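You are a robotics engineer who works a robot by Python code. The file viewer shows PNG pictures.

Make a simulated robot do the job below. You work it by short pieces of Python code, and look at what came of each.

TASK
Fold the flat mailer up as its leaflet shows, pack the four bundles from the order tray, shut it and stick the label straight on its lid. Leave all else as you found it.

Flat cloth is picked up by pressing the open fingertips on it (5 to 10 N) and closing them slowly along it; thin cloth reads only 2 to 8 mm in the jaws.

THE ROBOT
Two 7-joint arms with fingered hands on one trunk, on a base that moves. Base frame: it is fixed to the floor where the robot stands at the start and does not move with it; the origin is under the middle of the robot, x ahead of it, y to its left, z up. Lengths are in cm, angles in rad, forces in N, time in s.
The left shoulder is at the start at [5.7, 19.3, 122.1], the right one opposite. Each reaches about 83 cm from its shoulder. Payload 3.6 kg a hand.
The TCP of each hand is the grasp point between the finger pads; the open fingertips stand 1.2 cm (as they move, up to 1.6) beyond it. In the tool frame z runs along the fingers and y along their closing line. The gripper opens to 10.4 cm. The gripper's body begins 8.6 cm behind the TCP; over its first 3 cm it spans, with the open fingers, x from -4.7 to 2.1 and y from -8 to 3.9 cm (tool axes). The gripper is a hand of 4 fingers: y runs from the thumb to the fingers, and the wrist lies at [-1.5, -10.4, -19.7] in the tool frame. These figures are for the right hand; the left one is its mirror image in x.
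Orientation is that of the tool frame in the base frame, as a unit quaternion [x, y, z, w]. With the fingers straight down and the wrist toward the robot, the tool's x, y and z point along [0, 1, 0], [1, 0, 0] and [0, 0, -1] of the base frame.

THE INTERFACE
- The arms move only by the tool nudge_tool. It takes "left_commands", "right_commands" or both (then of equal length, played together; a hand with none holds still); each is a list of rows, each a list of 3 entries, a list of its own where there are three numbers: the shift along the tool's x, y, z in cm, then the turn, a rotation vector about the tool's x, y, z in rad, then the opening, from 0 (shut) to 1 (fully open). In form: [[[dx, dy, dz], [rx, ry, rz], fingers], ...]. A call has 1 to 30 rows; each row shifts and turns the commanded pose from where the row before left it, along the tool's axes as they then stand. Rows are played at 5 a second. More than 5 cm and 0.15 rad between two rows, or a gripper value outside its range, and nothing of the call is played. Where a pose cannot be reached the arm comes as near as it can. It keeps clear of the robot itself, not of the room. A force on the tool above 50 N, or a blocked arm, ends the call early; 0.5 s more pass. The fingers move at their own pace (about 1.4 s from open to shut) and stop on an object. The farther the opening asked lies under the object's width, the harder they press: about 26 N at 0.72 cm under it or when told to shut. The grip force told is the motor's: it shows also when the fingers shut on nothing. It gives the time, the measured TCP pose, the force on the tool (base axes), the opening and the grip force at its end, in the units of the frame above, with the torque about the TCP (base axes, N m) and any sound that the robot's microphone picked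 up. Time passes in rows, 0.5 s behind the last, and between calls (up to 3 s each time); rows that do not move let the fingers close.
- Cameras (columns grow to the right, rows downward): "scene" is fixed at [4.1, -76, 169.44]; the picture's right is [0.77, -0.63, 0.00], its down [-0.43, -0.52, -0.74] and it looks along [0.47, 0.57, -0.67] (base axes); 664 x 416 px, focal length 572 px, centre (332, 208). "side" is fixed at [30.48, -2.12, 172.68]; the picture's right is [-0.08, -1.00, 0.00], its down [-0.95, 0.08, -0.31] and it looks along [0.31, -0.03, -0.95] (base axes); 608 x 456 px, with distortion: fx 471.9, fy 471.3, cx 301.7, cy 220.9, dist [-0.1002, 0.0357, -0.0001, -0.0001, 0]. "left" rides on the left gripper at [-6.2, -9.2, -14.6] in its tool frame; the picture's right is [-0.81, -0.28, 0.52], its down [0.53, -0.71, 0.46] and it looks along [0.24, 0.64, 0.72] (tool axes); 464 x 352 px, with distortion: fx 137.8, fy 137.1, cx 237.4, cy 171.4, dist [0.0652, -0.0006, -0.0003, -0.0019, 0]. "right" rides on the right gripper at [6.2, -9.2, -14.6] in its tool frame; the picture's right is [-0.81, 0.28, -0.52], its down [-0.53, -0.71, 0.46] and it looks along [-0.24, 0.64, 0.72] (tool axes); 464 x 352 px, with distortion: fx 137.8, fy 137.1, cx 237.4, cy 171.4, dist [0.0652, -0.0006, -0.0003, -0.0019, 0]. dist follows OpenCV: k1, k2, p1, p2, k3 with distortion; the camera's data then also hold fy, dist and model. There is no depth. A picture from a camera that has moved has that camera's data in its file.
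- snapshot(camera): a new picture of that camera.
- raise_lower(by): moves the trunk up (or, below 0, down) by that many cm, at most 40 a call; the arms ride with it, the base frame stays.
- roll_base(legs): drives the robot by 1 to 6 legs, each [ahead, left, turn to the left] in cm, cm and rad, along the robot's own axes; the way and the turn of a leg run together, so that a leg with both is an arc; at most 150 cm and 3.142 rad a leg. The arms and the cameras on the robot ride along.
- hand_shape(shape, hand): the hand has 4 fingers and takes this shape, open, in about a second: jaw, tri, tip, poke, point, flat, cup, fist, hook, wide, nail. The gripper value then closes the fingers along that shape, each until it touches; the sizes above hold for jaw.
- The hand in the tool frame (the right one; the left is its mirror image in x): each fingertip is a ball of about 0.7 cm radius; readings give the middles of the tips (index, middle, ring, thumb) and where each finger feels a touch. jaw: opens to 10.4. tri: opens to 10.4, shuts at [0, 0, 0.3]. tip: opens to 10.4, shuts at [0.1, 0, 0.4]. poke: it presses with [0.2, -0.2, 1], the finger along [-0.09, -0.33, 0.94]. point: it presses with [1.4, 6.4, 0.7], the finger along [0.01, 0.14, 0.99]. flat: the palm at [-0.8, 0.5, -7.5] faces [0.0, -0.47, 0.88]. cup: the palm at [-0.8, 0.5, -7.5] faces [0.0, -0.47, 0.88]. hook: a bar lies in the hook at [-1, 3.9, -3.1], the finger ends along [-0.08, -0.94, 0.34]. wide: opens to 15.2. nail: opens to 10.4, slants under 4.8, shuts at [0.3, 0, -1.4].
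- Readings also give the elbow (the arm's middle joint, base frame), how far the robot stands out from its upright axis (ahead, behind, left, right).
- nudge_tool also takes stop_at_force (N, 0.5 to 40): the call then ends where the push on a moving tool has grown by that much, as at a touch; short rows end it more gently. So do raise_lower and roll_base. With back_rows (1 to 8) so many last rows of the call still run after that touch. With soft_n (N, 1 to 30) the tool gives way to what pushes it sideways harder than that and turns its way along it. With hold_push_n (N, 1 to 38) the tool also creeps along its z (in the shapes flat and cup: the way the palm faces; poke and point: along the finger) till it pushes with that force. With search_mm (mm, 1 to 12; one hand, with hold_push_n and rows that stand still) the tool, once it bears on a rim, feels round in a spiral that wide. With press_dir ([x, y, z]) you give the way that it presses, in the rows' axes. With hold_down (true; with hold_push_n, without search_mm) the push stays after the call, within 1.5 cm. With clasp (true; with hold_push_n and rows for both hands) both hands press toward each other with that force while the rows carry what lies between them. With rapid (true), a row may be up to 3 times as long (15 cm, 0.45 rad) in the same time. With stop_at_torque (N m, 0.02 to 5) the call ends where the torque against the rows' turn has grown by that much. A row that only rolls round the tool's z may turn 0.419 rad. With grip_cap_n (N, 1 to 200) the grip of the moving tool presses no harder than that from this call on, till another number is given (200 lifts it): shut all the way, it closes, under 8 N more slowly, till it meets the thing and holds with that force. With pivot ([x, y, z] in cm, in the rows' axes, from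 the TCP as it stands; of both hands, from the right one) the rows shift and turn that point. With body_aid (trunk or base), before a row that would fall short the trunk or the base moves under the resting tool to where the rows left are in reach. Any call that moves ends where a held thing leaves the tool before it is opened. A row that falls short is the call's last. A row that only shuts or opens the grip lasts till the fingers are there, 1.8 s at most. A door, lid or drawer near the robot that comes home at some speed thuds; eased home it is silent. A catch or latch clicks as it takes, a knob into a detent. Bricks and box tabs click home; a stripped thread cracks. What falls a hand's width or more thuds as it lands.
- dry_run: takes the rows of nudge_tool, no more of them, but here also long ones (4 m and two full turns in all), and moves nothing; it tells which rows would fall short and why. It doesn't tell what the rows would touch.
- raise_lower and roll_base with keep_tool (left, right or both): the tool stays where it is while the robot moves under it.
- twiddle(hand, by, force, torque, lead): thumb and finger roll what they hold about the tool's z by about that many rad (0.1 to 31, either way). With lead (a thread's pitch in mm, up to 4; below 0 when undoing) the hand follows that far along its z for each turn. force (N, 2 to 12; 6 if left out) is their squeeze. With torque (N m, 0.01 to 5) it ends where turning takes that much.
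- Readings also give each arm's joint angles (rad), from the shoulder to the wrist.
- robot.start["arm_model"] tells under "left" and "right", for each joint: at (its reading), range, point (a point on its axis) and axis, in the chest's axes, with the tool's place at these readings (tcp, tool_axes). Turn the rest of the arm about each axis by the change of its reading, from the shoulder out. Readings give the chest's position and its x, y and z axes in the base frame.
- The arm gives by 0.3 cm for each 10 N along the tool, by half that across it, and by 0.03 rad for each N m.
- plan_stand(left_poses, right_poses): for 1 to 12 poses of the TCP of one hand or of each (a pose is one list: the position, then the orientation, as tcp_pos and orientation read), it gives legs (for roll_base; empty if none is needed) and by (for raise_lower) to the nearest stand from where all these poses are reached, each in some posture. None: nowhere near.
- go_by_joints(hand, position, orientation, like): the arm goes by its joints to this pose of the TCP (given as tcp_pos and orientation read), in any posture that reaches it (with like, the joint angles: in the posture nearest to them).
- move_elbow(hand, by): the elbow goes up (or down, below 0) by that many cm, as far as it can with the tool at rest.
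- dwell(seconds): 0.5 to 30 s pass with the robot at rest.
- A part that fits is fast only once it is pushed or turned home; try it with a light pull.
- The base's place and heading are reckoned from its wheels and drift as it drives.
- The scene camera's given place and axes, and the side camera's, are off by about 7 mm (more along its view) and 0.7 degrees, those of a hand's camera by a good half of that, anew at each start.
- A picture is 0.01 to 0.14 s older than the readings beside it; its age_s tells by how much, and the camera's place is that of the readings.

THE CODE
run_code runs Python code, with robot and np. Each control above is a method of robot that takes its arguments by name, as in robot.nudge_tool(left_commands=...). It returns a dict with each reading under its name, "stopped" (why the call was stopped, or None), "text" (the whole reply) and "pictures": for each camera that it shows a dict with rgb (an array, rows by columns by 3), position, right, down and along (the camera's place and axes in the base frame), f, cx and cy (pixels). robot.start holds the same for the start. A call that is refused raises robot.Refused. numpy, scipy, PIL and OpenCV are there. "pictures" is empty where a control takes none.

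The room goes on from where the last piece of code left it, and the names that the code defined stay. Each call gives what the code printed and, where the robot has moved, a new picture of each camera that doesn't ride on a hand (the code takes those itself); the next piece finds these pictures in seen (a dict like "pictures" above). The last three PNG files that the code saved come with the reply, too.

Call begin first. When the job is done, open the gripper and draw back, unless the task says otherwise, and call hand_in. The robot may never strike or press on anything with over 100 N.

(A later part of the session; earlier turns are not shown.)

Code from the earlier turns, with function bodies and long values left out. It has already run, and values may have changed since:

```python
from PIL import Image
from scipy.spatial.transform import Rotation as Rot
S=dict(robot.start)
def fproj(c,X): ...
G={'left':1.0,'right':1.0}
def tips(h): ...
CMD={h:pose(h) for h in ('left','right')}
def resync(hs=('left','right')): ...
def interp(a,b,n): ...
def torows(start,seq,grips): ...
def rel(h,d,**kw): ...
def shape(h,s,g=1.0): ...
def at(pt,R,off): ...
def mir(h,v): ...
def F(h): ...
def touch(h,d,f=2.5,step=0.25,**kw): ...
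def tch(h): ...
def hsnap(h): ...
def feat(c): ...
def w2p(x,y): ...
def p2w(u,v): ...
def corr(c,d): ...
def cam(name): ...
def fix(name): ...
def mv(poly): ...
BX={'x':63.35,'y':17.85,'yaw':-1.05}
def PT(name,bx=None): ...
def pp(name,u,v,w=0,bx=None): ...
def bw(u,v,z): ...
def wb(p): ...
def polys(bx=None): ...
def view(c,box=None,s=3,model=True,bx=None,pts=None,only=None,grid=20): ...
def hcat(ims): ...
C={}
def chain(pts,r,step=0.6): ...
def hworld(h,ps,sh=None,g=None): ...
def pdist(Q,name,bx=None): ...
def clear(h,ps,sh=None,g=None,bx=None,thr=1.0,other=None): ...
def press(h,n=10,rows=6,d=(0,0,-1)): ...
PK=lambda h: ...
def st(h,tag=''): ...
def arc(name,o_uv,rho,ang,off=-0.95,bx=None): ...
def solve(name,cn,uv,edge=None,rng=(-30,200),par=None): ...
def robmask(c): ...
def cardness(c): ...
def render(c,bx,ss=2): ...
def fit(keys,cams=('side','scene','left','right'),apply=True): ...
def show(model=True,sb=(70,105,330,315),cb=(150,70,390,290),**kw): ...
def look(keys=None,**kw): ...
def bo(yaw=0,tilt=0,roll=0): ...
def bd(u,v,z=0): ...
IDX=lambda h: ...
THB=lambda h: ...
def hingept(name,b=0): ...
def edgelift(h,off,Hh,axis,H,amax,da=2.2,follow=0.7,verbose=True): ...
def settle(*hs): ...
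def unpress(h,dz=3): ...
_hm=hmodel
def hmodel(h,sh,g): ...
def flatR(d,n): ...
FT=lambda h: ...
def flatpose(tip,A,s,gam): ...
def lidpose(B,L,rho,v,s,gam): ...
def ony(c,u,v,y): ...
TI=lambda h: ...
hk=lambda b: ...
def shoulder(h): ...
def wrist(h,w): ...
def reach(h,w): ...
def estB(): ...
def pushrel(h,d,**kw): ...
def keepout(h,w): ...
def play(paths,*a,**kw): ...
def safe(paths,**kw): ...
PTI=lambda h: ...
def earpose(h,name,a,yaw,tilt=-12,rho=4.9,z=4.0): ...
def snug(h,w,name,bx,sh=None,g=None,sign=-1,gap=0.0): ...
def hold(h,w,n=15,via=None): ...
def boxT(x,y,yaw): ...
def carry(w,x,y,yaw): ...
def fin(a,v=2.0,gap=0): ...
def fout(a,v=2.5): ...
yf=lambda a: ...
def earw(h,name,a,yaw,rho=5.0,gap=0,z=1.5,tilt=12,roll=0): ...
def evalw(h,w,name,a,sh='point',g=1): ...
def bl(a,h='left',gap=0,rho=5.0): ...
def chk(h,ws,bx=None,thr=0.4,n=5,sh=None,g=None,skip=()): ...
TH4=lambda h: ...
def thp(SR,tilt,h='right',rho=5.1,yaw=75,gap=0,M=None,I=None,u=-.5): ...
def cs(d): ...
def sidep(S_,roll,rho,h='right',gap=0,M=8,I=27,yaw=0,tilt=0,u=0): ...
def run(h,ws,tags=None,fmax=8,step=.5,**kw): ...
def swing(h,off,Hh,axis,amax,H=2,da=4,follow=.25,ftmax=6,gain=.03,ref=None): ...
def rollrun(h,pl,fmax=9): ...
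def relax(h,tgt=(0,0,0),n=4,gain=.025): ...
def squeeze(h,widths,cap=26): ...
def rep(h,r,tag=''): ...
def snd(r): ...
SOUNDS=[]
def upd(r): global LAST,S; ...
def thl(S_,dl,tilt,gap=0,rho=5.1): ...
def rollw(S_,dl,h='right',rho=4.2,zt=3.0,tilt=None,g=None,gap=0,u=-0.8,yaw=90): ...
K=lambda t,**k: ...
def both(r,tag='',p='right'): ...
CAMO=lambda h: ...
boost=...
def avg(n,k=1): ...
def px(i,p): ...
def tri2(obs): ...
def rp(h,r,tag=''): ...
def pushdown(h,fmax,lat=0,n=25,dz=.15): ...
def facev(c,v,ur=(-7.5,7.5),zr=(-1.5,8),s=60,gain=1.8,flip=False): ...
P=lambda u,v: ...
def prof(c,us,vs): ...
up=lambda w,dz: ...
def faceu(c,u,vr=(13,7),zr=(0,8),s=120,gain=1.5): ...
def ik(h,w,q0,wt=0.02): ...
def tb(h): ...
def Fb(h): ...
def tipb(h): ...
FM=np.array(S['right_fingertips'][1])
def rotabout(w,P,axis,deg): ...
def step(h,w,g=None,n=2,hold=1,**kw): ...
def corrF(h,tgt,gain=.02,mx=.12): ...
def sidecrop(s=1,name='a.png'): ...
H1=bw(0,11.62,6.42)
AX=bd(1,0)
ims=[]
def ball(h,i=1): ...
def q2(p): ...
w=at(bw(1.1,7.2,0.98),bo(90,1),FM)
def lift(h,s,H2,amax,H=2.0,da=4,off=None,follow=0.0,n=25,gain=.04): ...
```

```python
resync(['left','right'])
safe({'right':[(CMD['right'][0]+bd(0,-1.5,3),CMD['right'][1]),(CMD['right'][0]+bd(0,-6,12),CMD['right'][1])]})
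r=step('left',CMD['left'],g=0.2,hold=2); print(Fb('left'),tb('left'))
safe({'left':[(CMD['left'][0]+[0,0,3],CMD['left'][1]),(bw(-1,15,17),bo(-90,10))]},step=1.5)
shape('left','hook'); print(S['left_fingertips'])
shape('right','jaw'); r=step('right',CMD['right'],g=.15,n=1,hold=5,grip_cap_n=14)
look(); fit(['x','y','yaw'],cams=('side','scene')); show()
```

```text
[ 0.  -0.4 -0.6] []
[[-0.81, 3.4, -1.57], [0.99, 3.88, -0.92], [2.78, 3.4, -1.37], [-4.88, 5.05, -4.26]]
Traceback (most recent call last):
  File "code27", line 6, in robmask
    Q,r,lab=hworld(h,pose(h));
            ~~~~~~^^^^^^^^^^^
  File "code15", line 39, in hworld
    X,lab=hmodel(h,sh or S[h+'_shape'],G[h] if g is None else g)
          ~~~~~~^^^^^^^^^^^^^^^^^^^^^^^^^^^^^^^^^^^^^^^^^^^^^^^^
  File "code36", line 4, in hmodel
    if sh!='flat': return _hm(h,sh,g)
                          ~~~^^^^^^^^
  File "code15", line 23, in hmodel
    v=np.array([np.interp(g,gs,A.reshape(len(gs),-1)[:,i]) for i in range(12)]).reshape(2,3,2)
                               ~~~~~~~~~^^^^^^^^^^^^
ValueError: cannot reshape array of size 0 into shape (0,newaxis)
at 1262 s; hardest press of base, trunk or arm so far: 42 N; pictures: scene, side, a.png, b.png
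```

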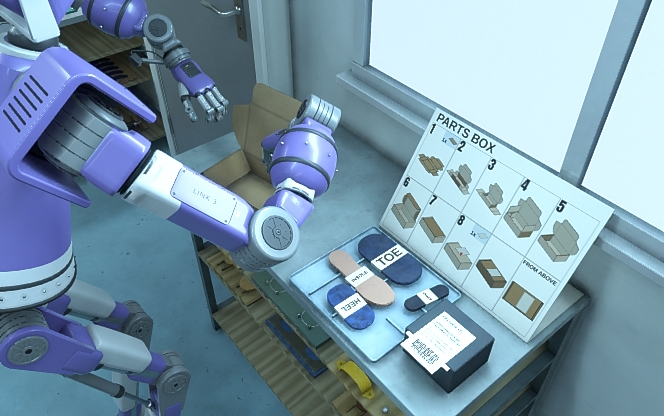

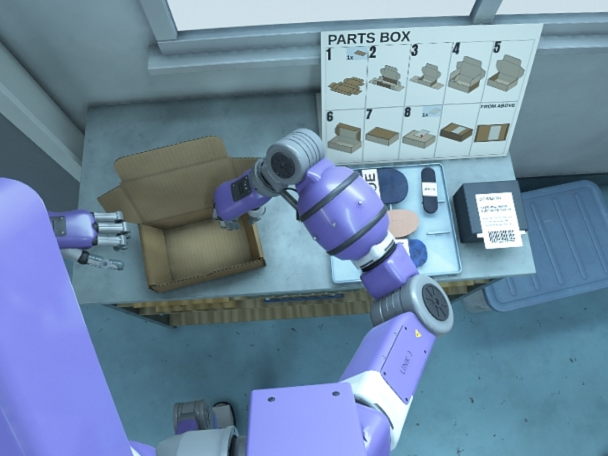

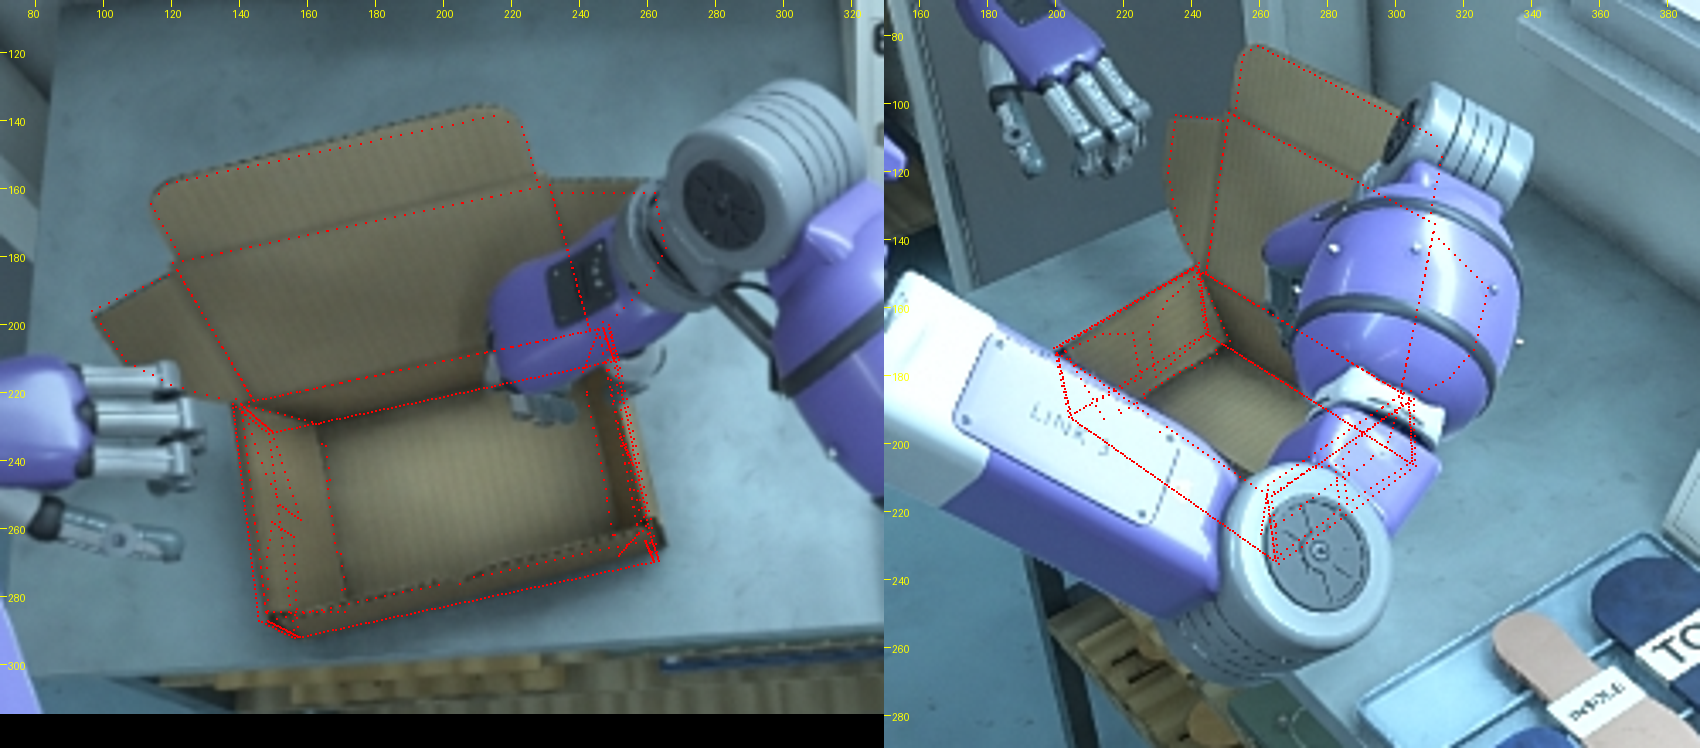

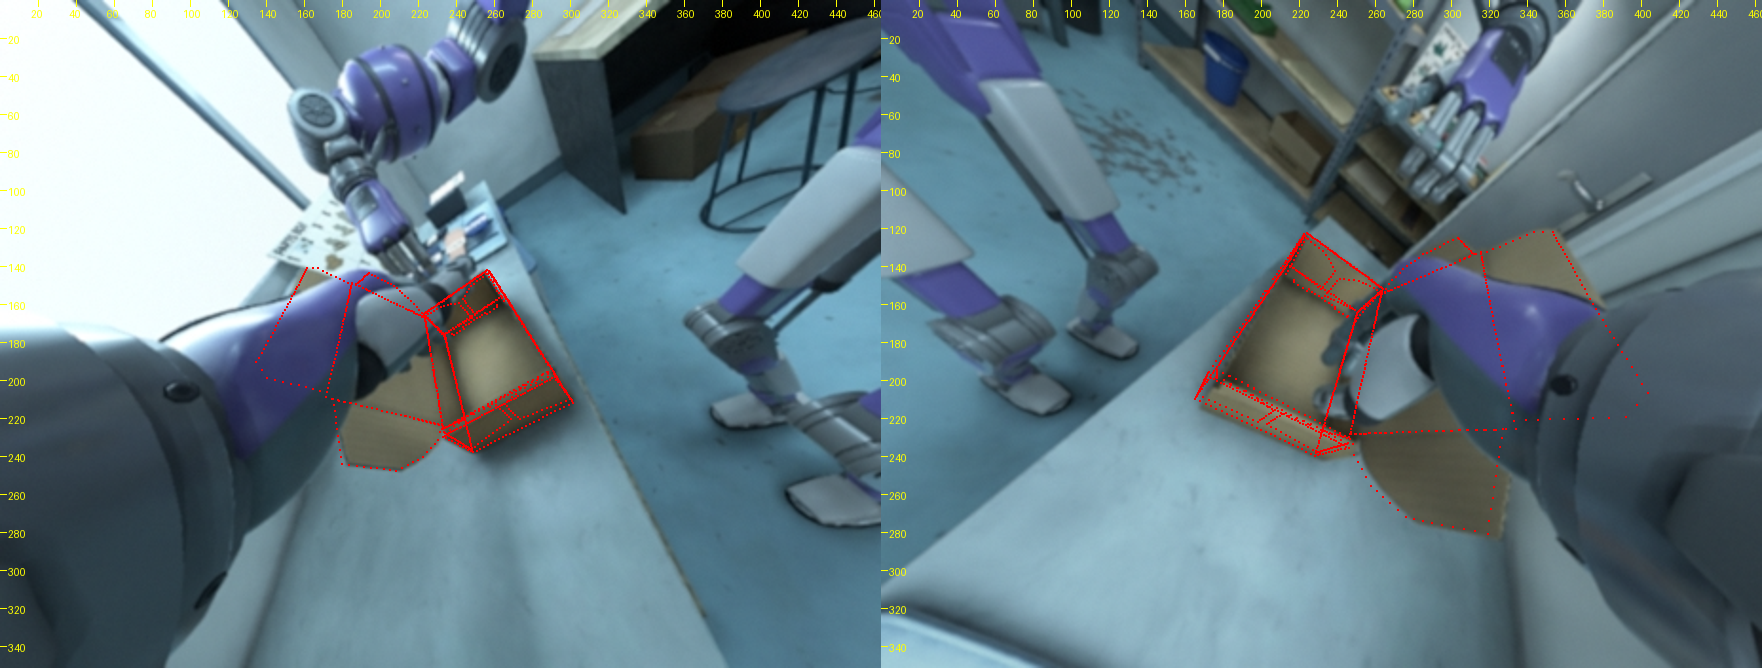

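```python
_hmodel2=hmodel
def hmodel(h,sh,g):
    if sh!='hook': return _hmodel2(h,sh,g)
    X,lab=_hm('right','jaw',1); keep=np.isin(lab,['palm','wrist','cam'])
    fg=lambda m,t:chain([m,((m[0]+t[0])/2,t[1]+2.7,t[2]-3.3),(t[0]+.15,t[1]+2.0,t[2]-.75),t],[1,.9,.78,.62])
    M={'index':fg((.9,3.3,-8),(.81,3.4,-1.57)),'mid':fg((-1.2,3.5,-8),(-.99,3.88,-.92)),'ring':fg((-3.4,3.2,-8.2),(-2.78,3.4,-1.37)),
       'thumb':chain([(.8,-1.8,-10),(2.0,-.2,-9.0),(3.3,1.4,-7.6),(4.88,5.05,-4.26)],[1.4,1.6,1.1,.7])}
    X=np.vstack([X[keep],np.array(sum(M.values(),[]))]); lab=np.r_[lab[keep],sum([[k]*len(M[k]) for k in M],[])]
    if h=='left': X[:,0]*=-1
    return X,lab
fit(['x','y','yaw'],cams=('side','scene')); show()
HK=lambda h:np.array(mir(h,[.81,3.4,-1.57]))
TP=np.array(S['left_fingertips'])
for yaw in (-90,-102,-78):
  for roll in (22,-22):
    for tilt in (-12,):
        w=at(bw(-.3,7.3,.93),bo(yaw,tilt,roll),HK('left'))
        print(yaw,roll,tilt,np.round([wb(w[0]+w[1].apply(t)) for t in TP],1).tolist(),{str(k):v for k,v in clear('left',w,'hook',1,thr=.5).items()},np.round(wb(wrist('left',w)),0))
```

```text
fit {'x': 57.56, 'y': 16.09, 'yaw': 9.86} +- [0.06 0.07 0.36]
-90 22 -12 [[-0.3, 7.3, 0.9], [1.6, 7.1, 1.1], [3.1, 7.6, 2.3], [-4.9, 5.4, 1.4]] {'base-mid': 0.0, 'base-index': 0.0, 'ML-thumb': 0.1, 'IL-mid': 0.3, 'IL-ring': -0.3, 'IL-thumb': 0.1, 'IL-index': 0.1, 'table-mid': 0.3, 'table-index': 0.3} [-6. 17. 21.]
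-90 -22 -12 [[-0.3, 7.3, 0.9], [1.2, 7.1, -0.2], [3.0, 7.6, -0.4], [-3.3, 5.4, 4.5]] {'base-mid': -0.7, 'base-ring': -0.9, 'base-index': 0.0, 'B-palm': -0.8, 'B-ring': -0.6, 'Lid-palm': -1.4, 'Lid-ring': 0.0, 'BL-palm': 0.2, 'WL-palm': -1.9, 'WL-wrist': -3.2, 'SL-palm': 0.2, 'ML-palm': -0.5, 'IL-palm': -0.5, 'IL-index': 0.1, 'table-mid': -1.0, 'table-ring': -1.2, 'table-index': 0.3} [10. 17. 19.]
-102 22 -12 [[-0.3, 7.3, 0.9], [1.5, 6.7, 1.1], [3.1, 6.9, 2.3], [-5.2, 6.4, 1.4]] {'base-mid': 0.0, 'base-index': 0.0, 'FL-thumb': -0.0, 'SL-thumb': 0.2, 'ML-thumb': -0.4, 'IL-ring': 0.3, 'IL-thumb': -0.4, 'IL-index': 0.1, 'table-mid': 0.3, 'table-index': 0.3} [-4. 18. 21.]
-102 -22 -12 [[-0.3, 7.3, 0.9], [1.1, 6.8, -0.2], [3.0, 6.9, -0.4], [-3.6, 6.1, 4.5]] {'base-mid': -0.7, 'base-ring': -0.9, 'base-index': 0.0, 'B-palm': -0.9, 'B-ring': -0.3, 'Lid-palm': -2.1, 'Lid-ring': 0.2, 'Lid-wrist': -1.2, 'T-wrist': 0.1, 'WL-palm': -2.0, 'WL-wrist': -4.0, 'ML-palm': 0.4, 'IL-palm': 0.4, 'IL-index': 0.1, 'table-mid': -1.0, 'table-ring': -1.2, 'table-index': 0.3} [11. 15. 19.]
-78 22 -12 [[-0.3, 7.3, 0.9], [1.6, 7.5, 1.1], [2.9, 8.3, 2.3], [-4.4, 4.5, 1.4]] {'base-mid': 0.0, 'base-index': 0.0, 'F-thumb': 0.4, 'IL-mid': 0.0, 'IL-ring': -0.7, 'IL-index': 0.1, 'table-mid': 0.3, 'table-index': 0.3} [-8. 16. 21.]
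-78 -22 -12 [[-0.3, 7.3, 0.9], [1.2, 7.4, -0.2], [2.9, 8.3, -0.4], [-2.8, 4.8, 4.5]] {'base-mid': -0.7, 'base-ring': -0.9, 'base-index': 0.0, 'B-palm': -0.7, 'B-ring': -0.7, 'Lid-palm': -0.7, 'Lid-ring': -0.0, 'BL-palm': -0.3, 'WL-palm': -0.8, 'WL-wrist': -0.7, 'SL-palm': -0.4, 'ML-palm': -0.8, 'IL-palm': -0.8, 'IL-index': 0.1, 'table-mid': -1.0, 'table-ring': -1.2, 'table-index': 0.3} [ 7. 19. 19.]
at 1262 s; hardest press of base, trunk or arm so far: 42 N; pictures: a.png, b.png
```

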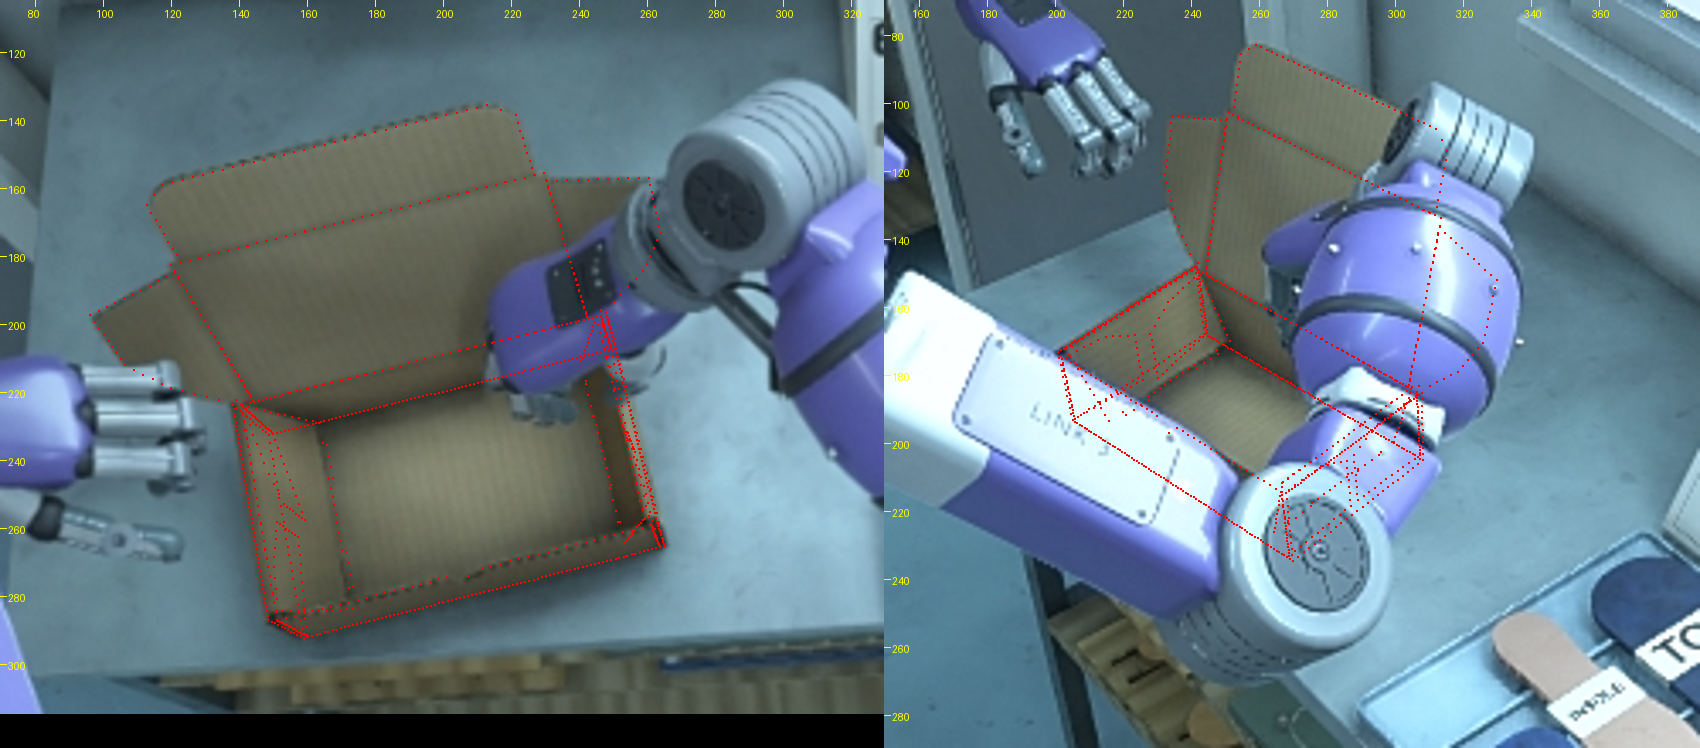

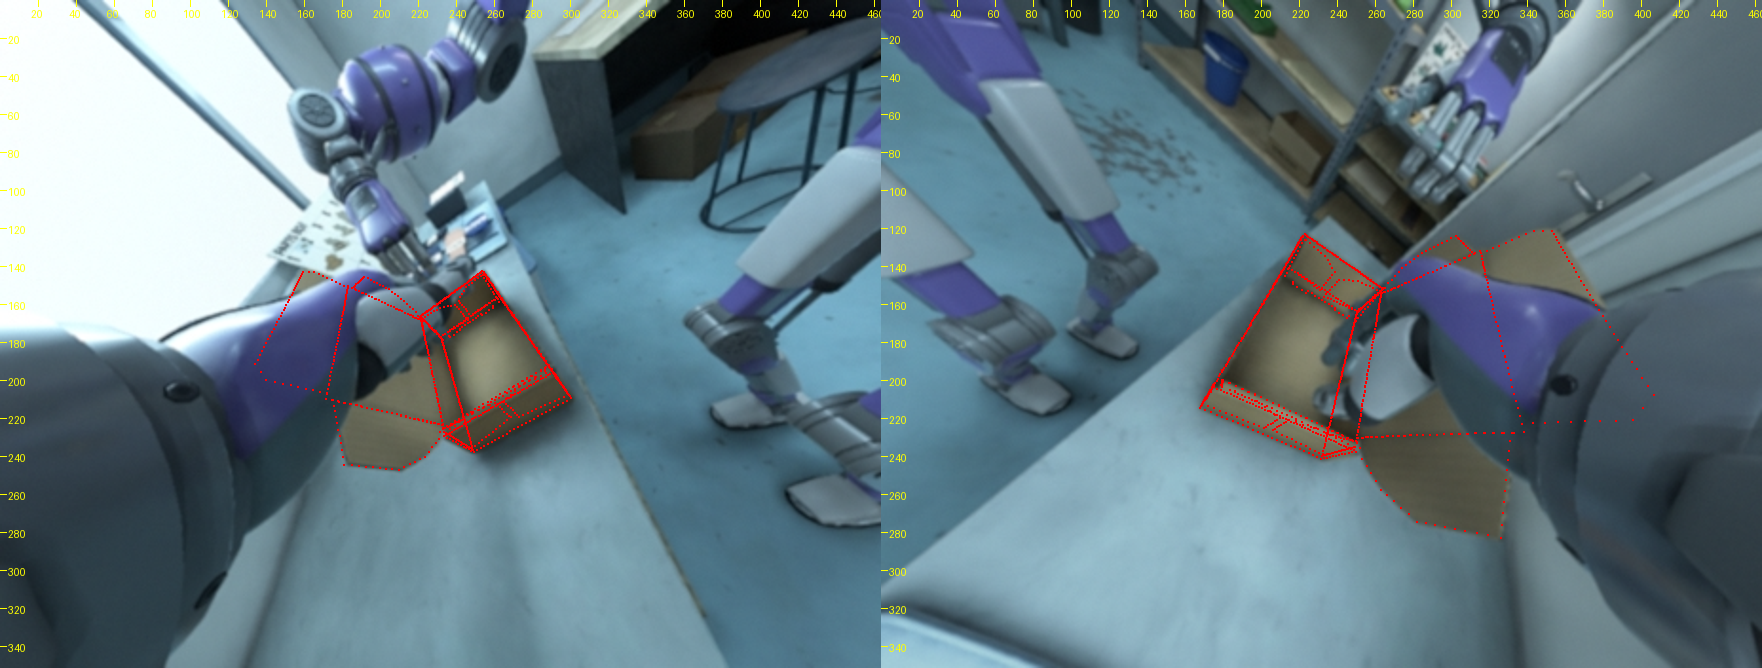

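```python
shape('left','jaw'); r=step('left',CMD['left'],g=.15,n=1,hold=4,grip_cap_n=14)
JM=lambda h:np.array(S[h+'_fingertips'][1])
print(S['right_fingertips'])
wP=at(bw(0.3,-10.85,7.55),bo(90,22),JM('right'))
print('P',reach('right',wP),{str(k):v for k,v in clear('right',wP,'jaw',.15,thr=.8).items()})
for yaw in (5,15,25):
    wv=at(bw(-12,-10.9,7.6),bo(yaw,66),CAMO('left'))
    print(yaw,reach('left',wv),np.round(wb(wv[0]),1),{str(k):v for k,v in clear('left',wv,'jaw',.15,thr=1.5,other=[wP,'jaw',.15]).items()})
wv=at(bw(-12,-10.9,7.6),bo(10,66),CAMO('left'))
plR=[(wP[0]+[0,0,8],wP[1]),up(wP,1.2)]
plL=[(bw(-3,12,17),bo(-45,35)),(wv[0]+[-2,4,5],bo(-5,60)),wv]
print(chk('right',plR),play({'right':plR},dry=True)); print(play({'left':plL},dry=True))
```

```text
[[0.57, 1.36, 0.4], [-0.98, 1.53, 0.42], [-2.65, 1.43, 0.09], [0.0, -1.59, 0.35]]
P 50.8 {'SR-mid': 0.3, 'SR-index': 0.3, 'MR-mid': -0.1, 'MR-index': -0.1, 'IR-mid': -0.1, 'IR-index': -0.1}
5 50.4 [ 4.5 -3.2 10.1] {'HH thumb/index': 3.4}
15 50.8 [ 2.9 -0.5 10.1] {'HH thumb/index': 5.2}
25 51.3 [ 0.9  1.9 10.1] {'HH thumb/index': 6.9}
{} every row is in reach
right fingertips at the last pose, as now bent (base frame): [[58.3, 5.1, 84.8], [60.0, 5.5, 84.8], [61.6, 5.6, 85.2], [59.4, 2.4, 83.8]]
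every row is in reach
left fingertips at the last pose, as now bent (base frame): [[62.8, 14.7, 87.1], [62.2, 16.3, 87.1], [61.3, 17.7, 87.3], [61.3, 14.8, 84.4]]
at 1266 s; hardest press of base, trunk or arm so far: 42 N; pictures: scene, side
```

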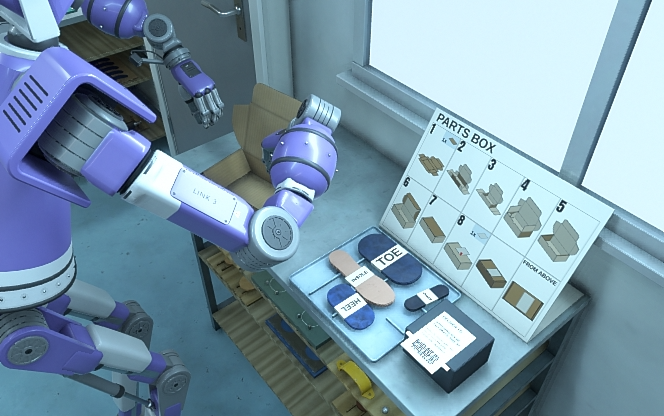

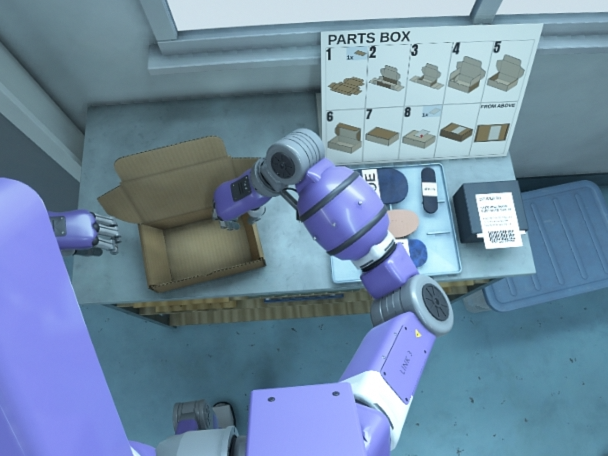

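```python
safe({'right':plR}); print(chk('left',plL,thr=1.5))
safe({'left':plL}); settle('left','right')
def xsec(h,s,name=None,z=(4.5,8.5),sc=150):
    c=cam(h); C[h]=c
    return faceu(c,-6.4,(12.5,9) if s>0 else (-9,-12.5),z,sc)
X0=xsec('left',-1)
Image.fromarray(hcat([view(boost(C['left'],1.3),None,2,False),X0])).save('a.png'); print(tipb('right'))
```

```text
{}
[[-1.03, -10.95, 8.84], [0.52, -10.79, 8.89], [2.19, -11.0, 9.17], [-0.45, -13.71, 7.79]]
at 1271 s; hardest press of base, trunk or arm so far: 42 N; pictures: scene, side, a.png
```

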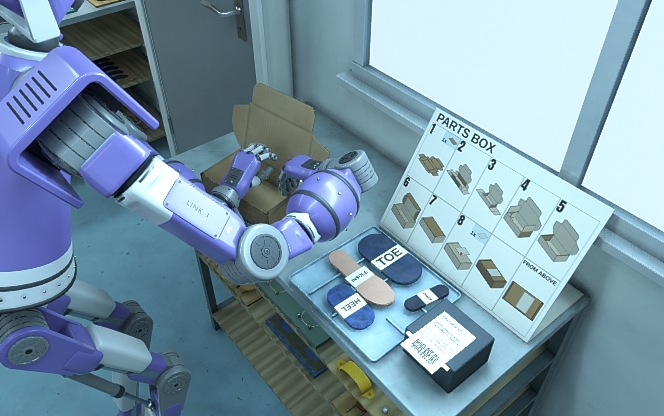

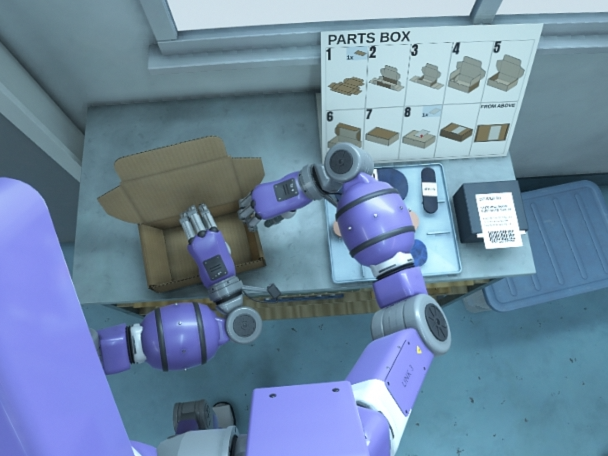

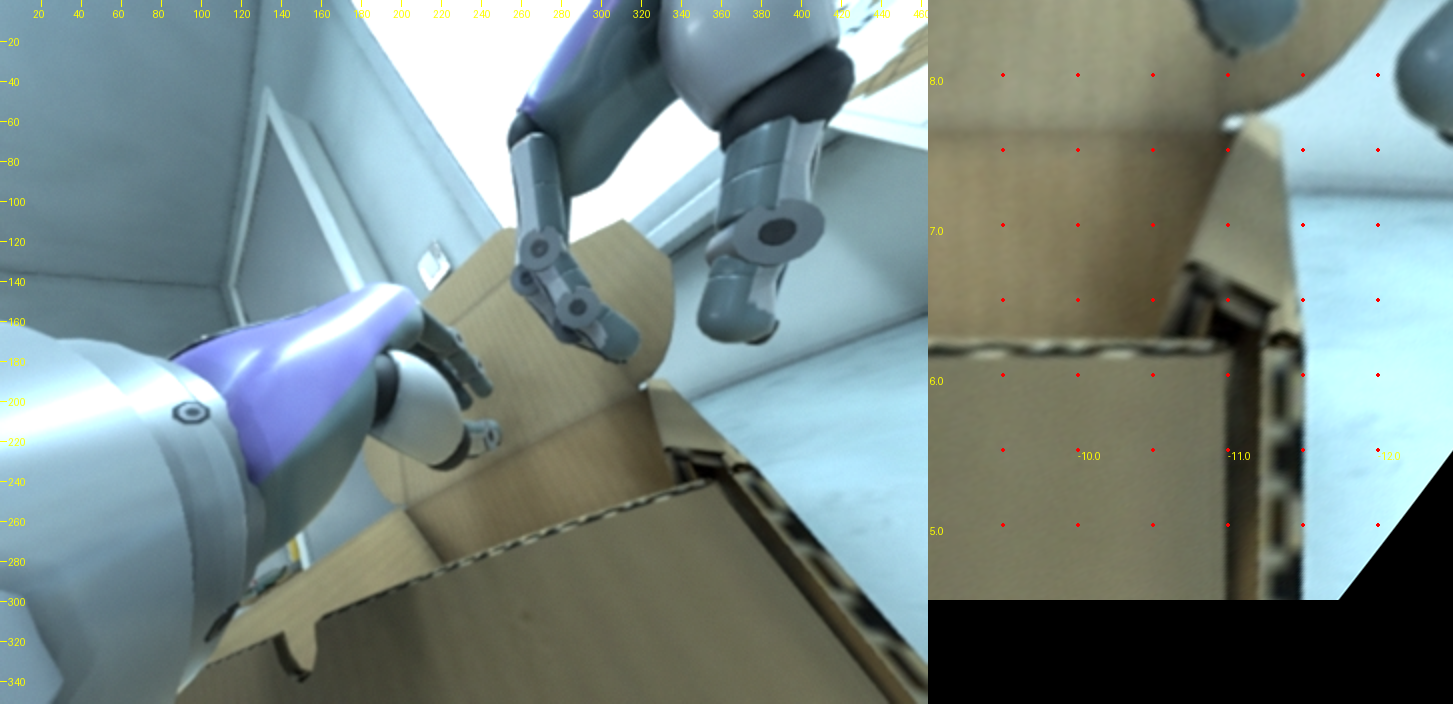

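```python
r=touch('right',[0,0,-2.0],f=1.5,step=.15); print(Fb('right'),tb('right'))
ims=[]; nxt=7
for i in range(22):
    f=F('right'); r=step('right',(CMD['right'][0]+np.array([np.clip(f[0]*.012,-.05,.05),np.clip(f[1]*.012,-.05,.05),-.12]),CMD['right'][1]),n=1,hold=0)
    print(i,Fb('right'),q2(tips('right')[1]),[a[1:] if a else None for a in tb('right')],round(S['right_gripper_width'],2))
    if F('right')[2]>nxt: ims.append(xsec('left',-1,sc=110)); nxt+=7
    if r['stopped'] or F('right')[2]>28 or SOUNDS or np.linalg.norm(F('right')[:2])>8: break
ims.append(xsec('left',-1,sc=110))
Image.fromarray(hcat(ims)).save('a.png')
```

```text
[ 1.4 -0.3  0.6] [None, [0.64, -10.79, 6.89], None, None]
0 [-0.5 -0.7  1.5] [-10.77   7.51] [None, [-10.79, 6.74], None, None] 1.59
1 [-0.3  0.5  3.1] [-10.68   7.73] [[-10.83, 7.04], [-10.64, 7.03], None, None] 1.72
2 [-1.  -0.1  6.5] [-10.78   7.6 ] [[-10.72, 6.98], [-10.64, 6.89], None, None] 1.43
3 [-2.9  1.3  9. ] [-10.78   7.38] [[-10.79, 6.7], [-10.73, 6.78], None, None] 1.66
4 [ 1.3  1.1 10.2] [-10.63   7.46] [[-10.79, 6.74], [-10.76, 6.78], None, None] 1.6
5 [ 1.4 -0.2 11. ] [-10.65   7.46] [[-10.76, 6.75], [-10.65, 6.79], None, None] 1.58
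6 [-1.3  0.1 12.3] [-10.62   7.45] [[-10.76, 6.75], [-10.69, 6.78], None, None] 1.59
7 [-2.   1.  14.8] [-10.65   7.45] [[-10.78, 6.74], [-10.75, 6.84], None, None] 1.57
8 [-0.7  1.6 17.1] [-10.63   7.44] [[-10.82, 6.86], [-10.69, 6.78], None, None] 1.58
9 [-0.7  1.7 20.2] [-10.74   7.3 ] [[-10.76, 6.72], [-10.78, 6.57], None, None] 1.7
10 [ 0.6  0.8 22.2] [-10.71   7.41] [[-10.62, 6.82], [-10.63, 6.76], None, None] 1.59
11 [-1.   0.8 23.1] [-10.68   7.44] [[-10.69, 6.82], [-10.64, 6.76], None, None] 1.61
12 [-2.5  0.  26.9] [-10.64   7.33] [[-10.79, 6.77], [-10.71, 6.75], None, None] 1.6
13 [-2.6 -0.3 28.2] [-10.65   7.33] [[-10.76, 6.72], [-10.72, 6.69], None, None] 1.42
at 1281 s; hardest press of base, trunk or arm so far: 42 N; pictures: scene, side, a.png
```

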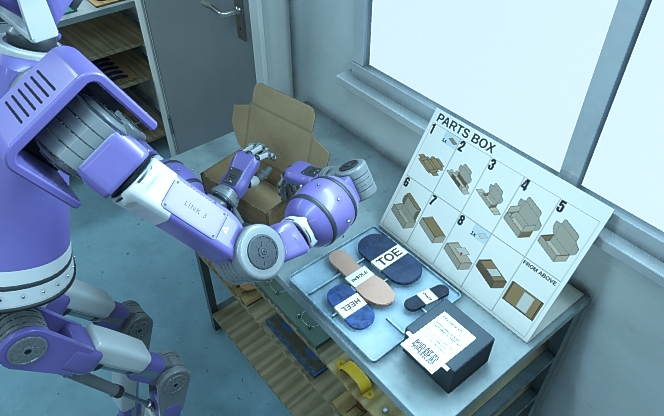

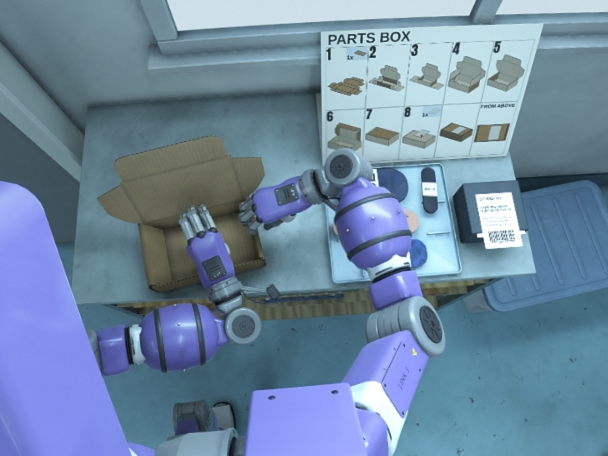

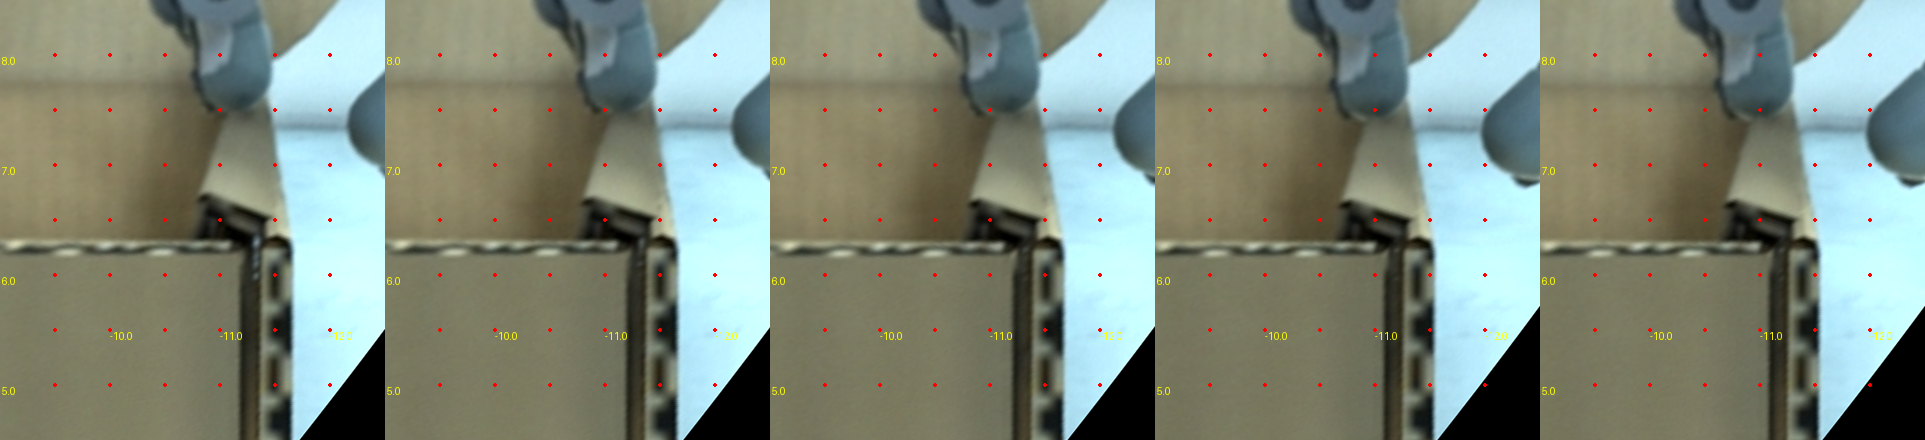

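```python
r=press('right',22,8); print(Fb('right'),tb('right'))
FML=np.array([1.03,10.57,-2.01])
wQ=at(bw(1.0,-7.5,1.5),bo(-90,0),FML)
plL=[(wv[0]+[-2,4,6],bo(-5,60)),(bw(-3,8,17),bo(-45,35)),(wQ[0]+bd(0,4,11),wQ[1])]
print(chk('left',plL,thr=1.5)); safe({'left':plL}); shape('left','flat')
print(chk('left',[(wQ[0]+bd(0,0,6),wQ[1]),wQ],thr=1.5,sh='flat'))
safe({'left':[(wQ[0]+bd(0,0,6),wQ[1]),wQ]},step=1.5); settle('left')
print(Fb('right'),tb('right'),tipb('left'))
C['left']=cam('left'); Image.fromarray(view(boost(C['left'],1.8),(150,85,310,205),8,True,only=['IR','base'])).save('a.png')
```

```text
[-2.1 -0.2 21.4] [[-0.99, -10.72, 6.8], [0.57, -10.67, 6.74], None, None]
{}
{'HH mid/mid': (1.8, 0), 'IR-mid': (0.7, 1), 'base-mid': (0.2, 1), 'base-index': (0.5, 1), 'table-mid': (0.5, 1), 'table-index': (0.8, 1)}
[ 0.6  2.6 23. ] [[-0.92, -10.88, 6.7], [0.68, -10.71, 6.63], None, None] [[-1.01, -6.43, 2.1], [1.36, -7.31, 1.45], [3.5, -6.46, 1.88], [-3.82, -2.35, 4.23]]
at 1292 s; hardest press of base, trunk or arm so far: 42 N; pictures: scene, side, a.png
```

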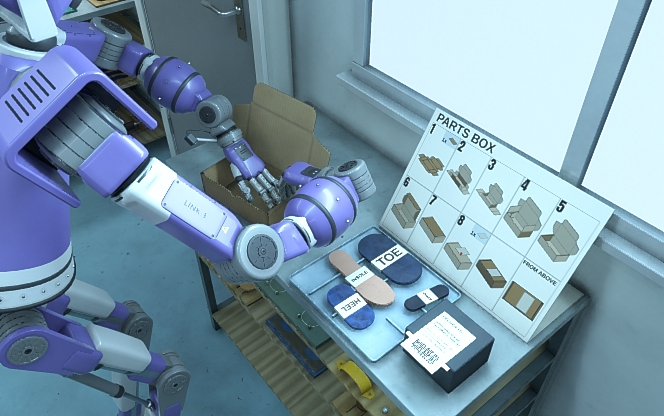

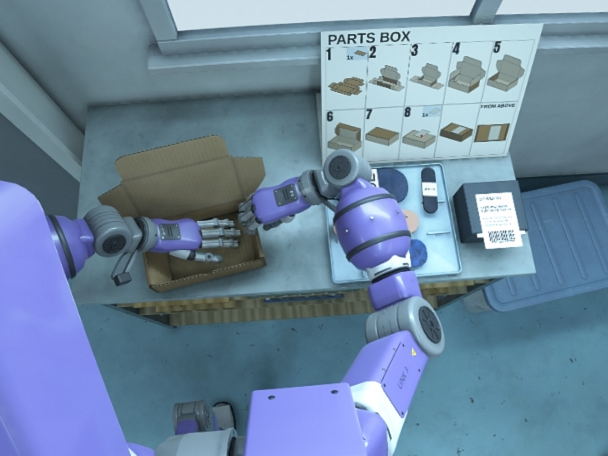

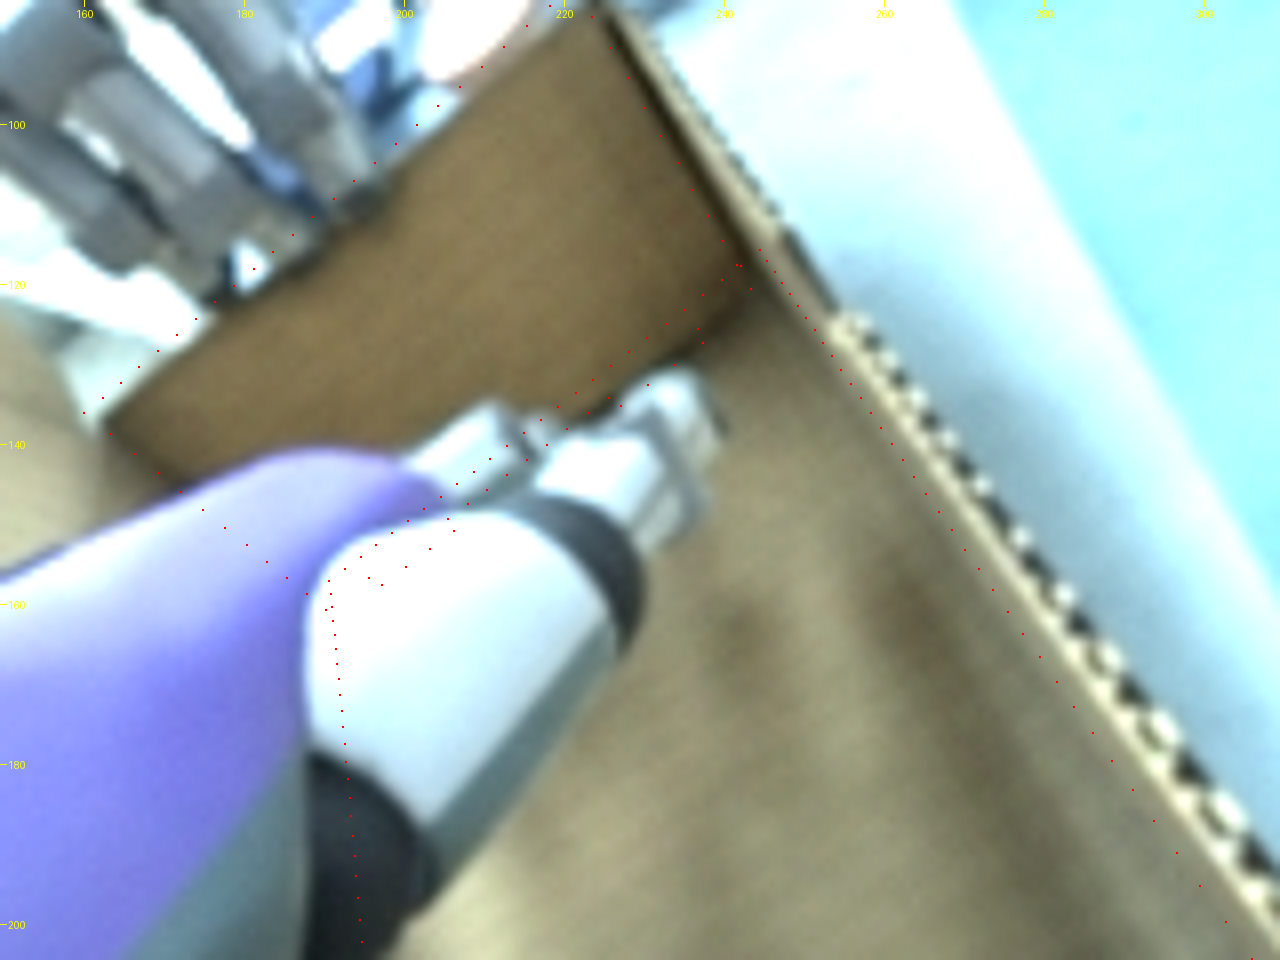

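```python
r=play({'left':[(CMD['left'][0]+bd(0,-1.0,-.15),CMD['left'][1])]},step=.4,quiet=True)
for i in range(18):
    r=step('left',(CMD['left'][0]+bd(0,-.15,0),CMD['left'][1]),n=1,hold=0)
    print(i,'L',Fb('left'),q2(tips('left')[1]),[a[1:] if a else None for a in tb('left')],'R',Fb('right'),q2(tips('right')[1]))
    if r['stopped'] or Fb('left')[1]>11 or SOUNDS: break
C['left']=cam('left'); Image.fromarray(view(boost(C['left'],1.8),(150,75,310,195),8,True,only=['IR','base'])).save('a.png')
```

```text
0 L [ 0.2 -0.5 -0.3] [-8.68  1.22] [] R [-0.4  0.6 -0.1] [-10.69   4.88]
1 L [-0.3  0.2 -0.4] [-8.75  1.24] [] R [0.6 0.2 0.4] [-10.7   4.9]
2 L [-0.3 -0.2  0. ] [-8.95  1.27] [] R [ 0.7 -0.4  0.3] [-10.7    4.89]
3 L [1.2 0.8 0.4] [-9.12  1.23] [] R [ 0.4 -0.3  0.6] [-10.69   4.88]
4 L [-0.4  0.6  0. ] [-9.23  1.34] [] R [ 1.  -0.7  1.2] [-10.7    4.87]
5 L [ 0.6 -0.   0.2] [-9.27  1.28] [] R [0.7 1.2 0.7] [-10.7    4.86]
6 L [-0.4  0.3 -0.2] [-9.42  1.13] [] R [ 0.6 -0.4 -0.2] [-10.69   4.87]
7 L [0.  0.8 0.2] [-9.7   1.21] [] R [ 0.6 -0.5 -0.1] [-10.7    4.87]
8 L [-0.  -0.1 -0.2] [-9.79  1.2 ] [] R [-0.1 -0.5  0.1] [-10.7    4.86]
9 L [-0.4  0.5 -0.6] [-10.06   1.3 ] [] R [ 0.1 -0.4 -0.1] [-10.7    4.87]
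10 L [ 1.  -0.4  0.5] [-10.18   1.05] [] R [ 0.8 -0.4  0.7] [-10.71   4.86]
11 L [-0.9  1.2 -0.8] [-10.3    1.16] [] R [-1.   0.3  0.7] [-10.72   4.86]
12 L [-0.5 -0.1  0.6] [-10.44   1.22] [] R [ 0.3  0.5 -0.3] [-10.69   4.85]
13 L [0.8 0.6 0.6] [-10.69   1.14] [None, [-11.54, 1.02], None, None] R [ 0.2 -0.2 -0.4] [-10.69   4.85]
14 L [ 0.1  0.9 -0.1] [-10.77   1.08] [None, [-11.63, 0.91], None, None] R [0.5 0.2 0.3] [-10.7    4.86]
15 L [-0.4  1.1 -0.6] [-10.97   1.17] [None, [-11.84, 1.0], None, None] R [ 0.6 -0.5 -0.2] [-10.72   4.84]
16 L [-0.9  2.6  0.6] [-11.06   1.27] [None, [-11.86, 1.15], None, None] R [ 1.1 -1.8 -0.1] [-10.72   4.86]
17 L [-0.5  2.3 -0.5] [-11.02   1.06] [None, [-11.8, 0.84], None, None] R [ 0.1 -2.2 -0.9] [-10.73   4.85]
at 1306 s; hardest press of base, trunk or arm so far: 42 N; pictures: scene, side, a.png
```

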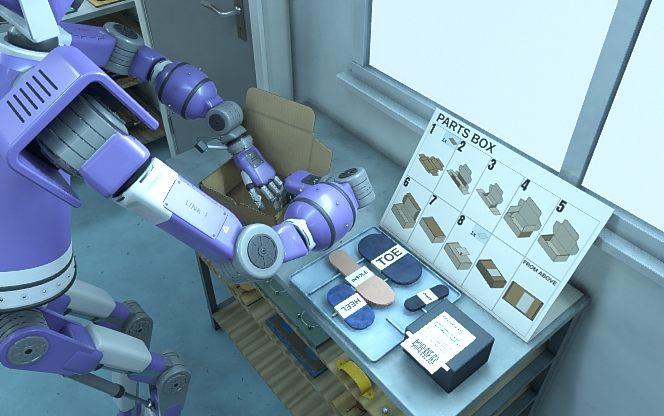

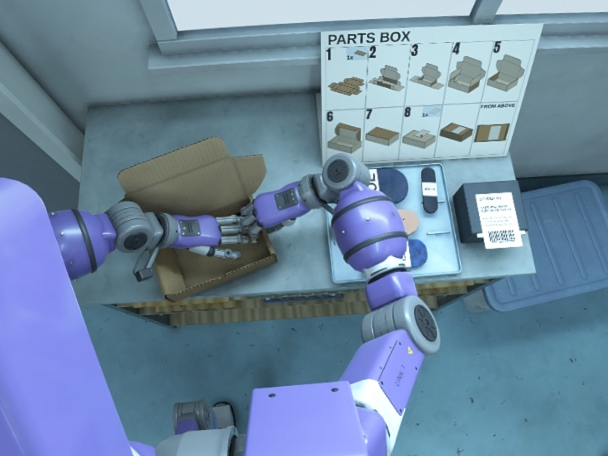

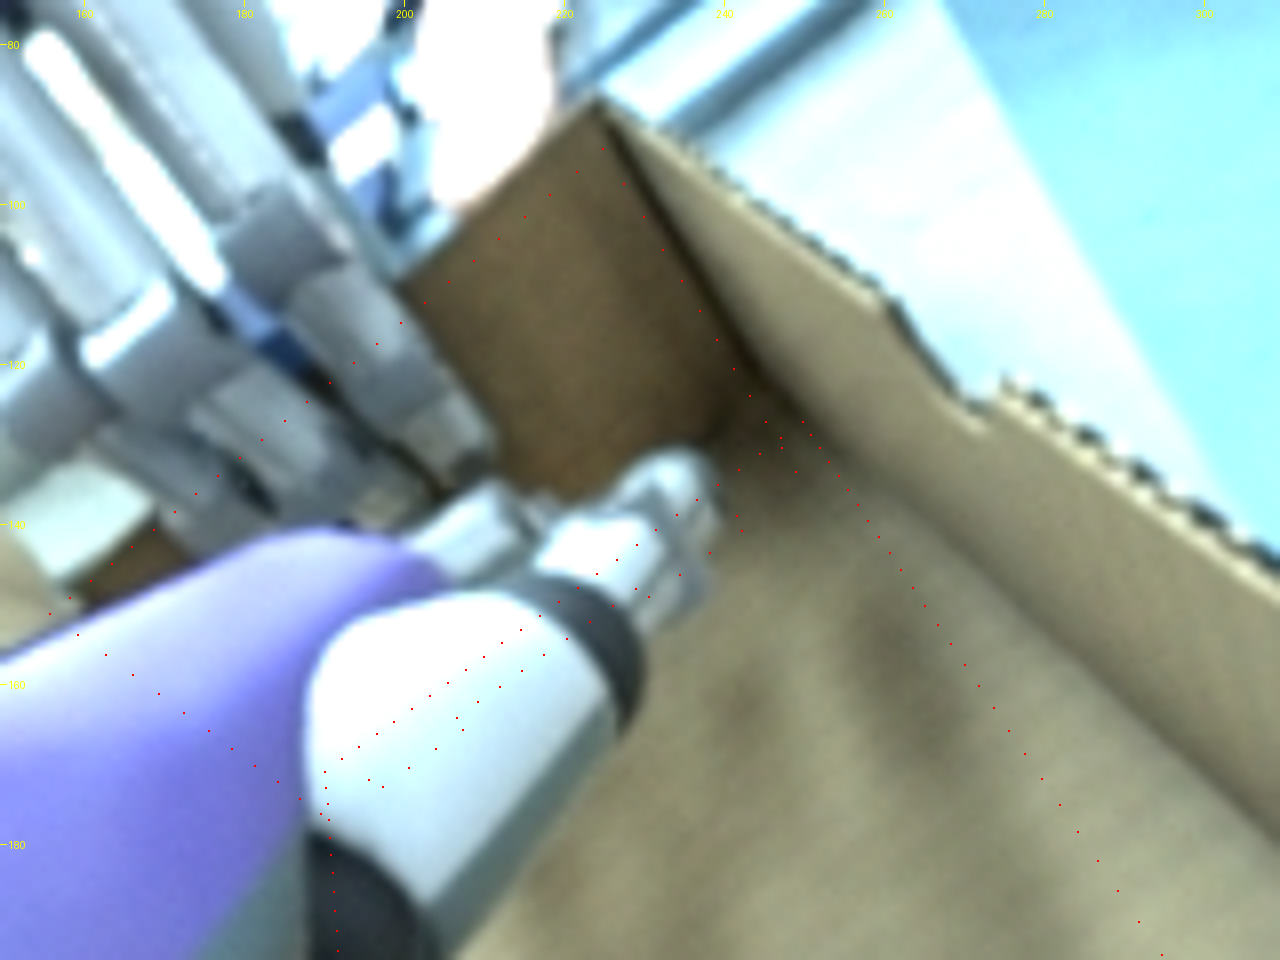

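```python
resync(['left','right'])
safe({'left':[(CMD['left'][0]+bd(0,2.0,.6),CMD['left'][1])]},step=.5)
r=step('right',(CMD['right'][0]+bd(0,-.3,0),CMD['right'][1]),g=.25,hold=2); print(Fb('right'),tb('right'))
safe({'left':[(CMD['left'][0]+bd(0,3,10),CMD['left'][1]),(CMD['left'][0]+bd(-1,14,14),CMD['left'][1])]},step=1.5)
safe({'right':[(CMD['right'][0]+[0,0,5],CMD['right'][1]),(CMD['right'][0]+[0,-6,11],CMD['right'][1])]},step=1.0)
shape('right','fist'); print(S['right_fingertips'])
_hmodel3=hmodel
def hmodel(h,sh,g):
    if sh!='fist': return _hmodel3(h,sh,g)
    X,lab=_hm('right','tip',.3); keep=np.isin(lab,['palm','wrist','cam','mid'])
    M={'index':chain([(.9,3.3,-8),(.9,2.9,-3.4),(.8,.2,-3.6),(.7,-.6,-5.3)],[1,.9,.8,.7]),'thumb':chain([(.8,-1.8,-9.5),(1.2,-2.5,-7),(1.2,-1.3,-4.2),(.8,.6,-2)],[1.4,1.6,1,.7])}
    X=np.vstack([X[keep],np.array(sum(M.values(),[]))]); lab=np.r_[lab[keep],sum([[k]*len(M[k]) for k in M],[])]
    if h=='left': X[:,0]*=-1
    return X,lab
BX.update(yaw=18,y=15); look(); fit(['x','y','yaw'],cams=('side','scene')); fit(['x','y','yaw'],cams=('side','scene')); show()
```

```text
[-0.   1.  -0.1] []
[[0.6, -0.41, -5.4], [-1.03, -0.79, -5.6], [-2.5, -1.0, -5.94], [3.21, 3.11, -2.26]]
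fit {'x': 56.77, 'y': 14.53, 'yaw': 15.59} +- [0.06 0.06 0.31]
fit {'x': 56.77, 'y': 14.53, 'yaw': 15.58} +- [0.06 0.06 0.31]
at 1316 s; hardest press of base, trunk or arm so far: 42 N; pictures: scene, side, a.png, b.png
```

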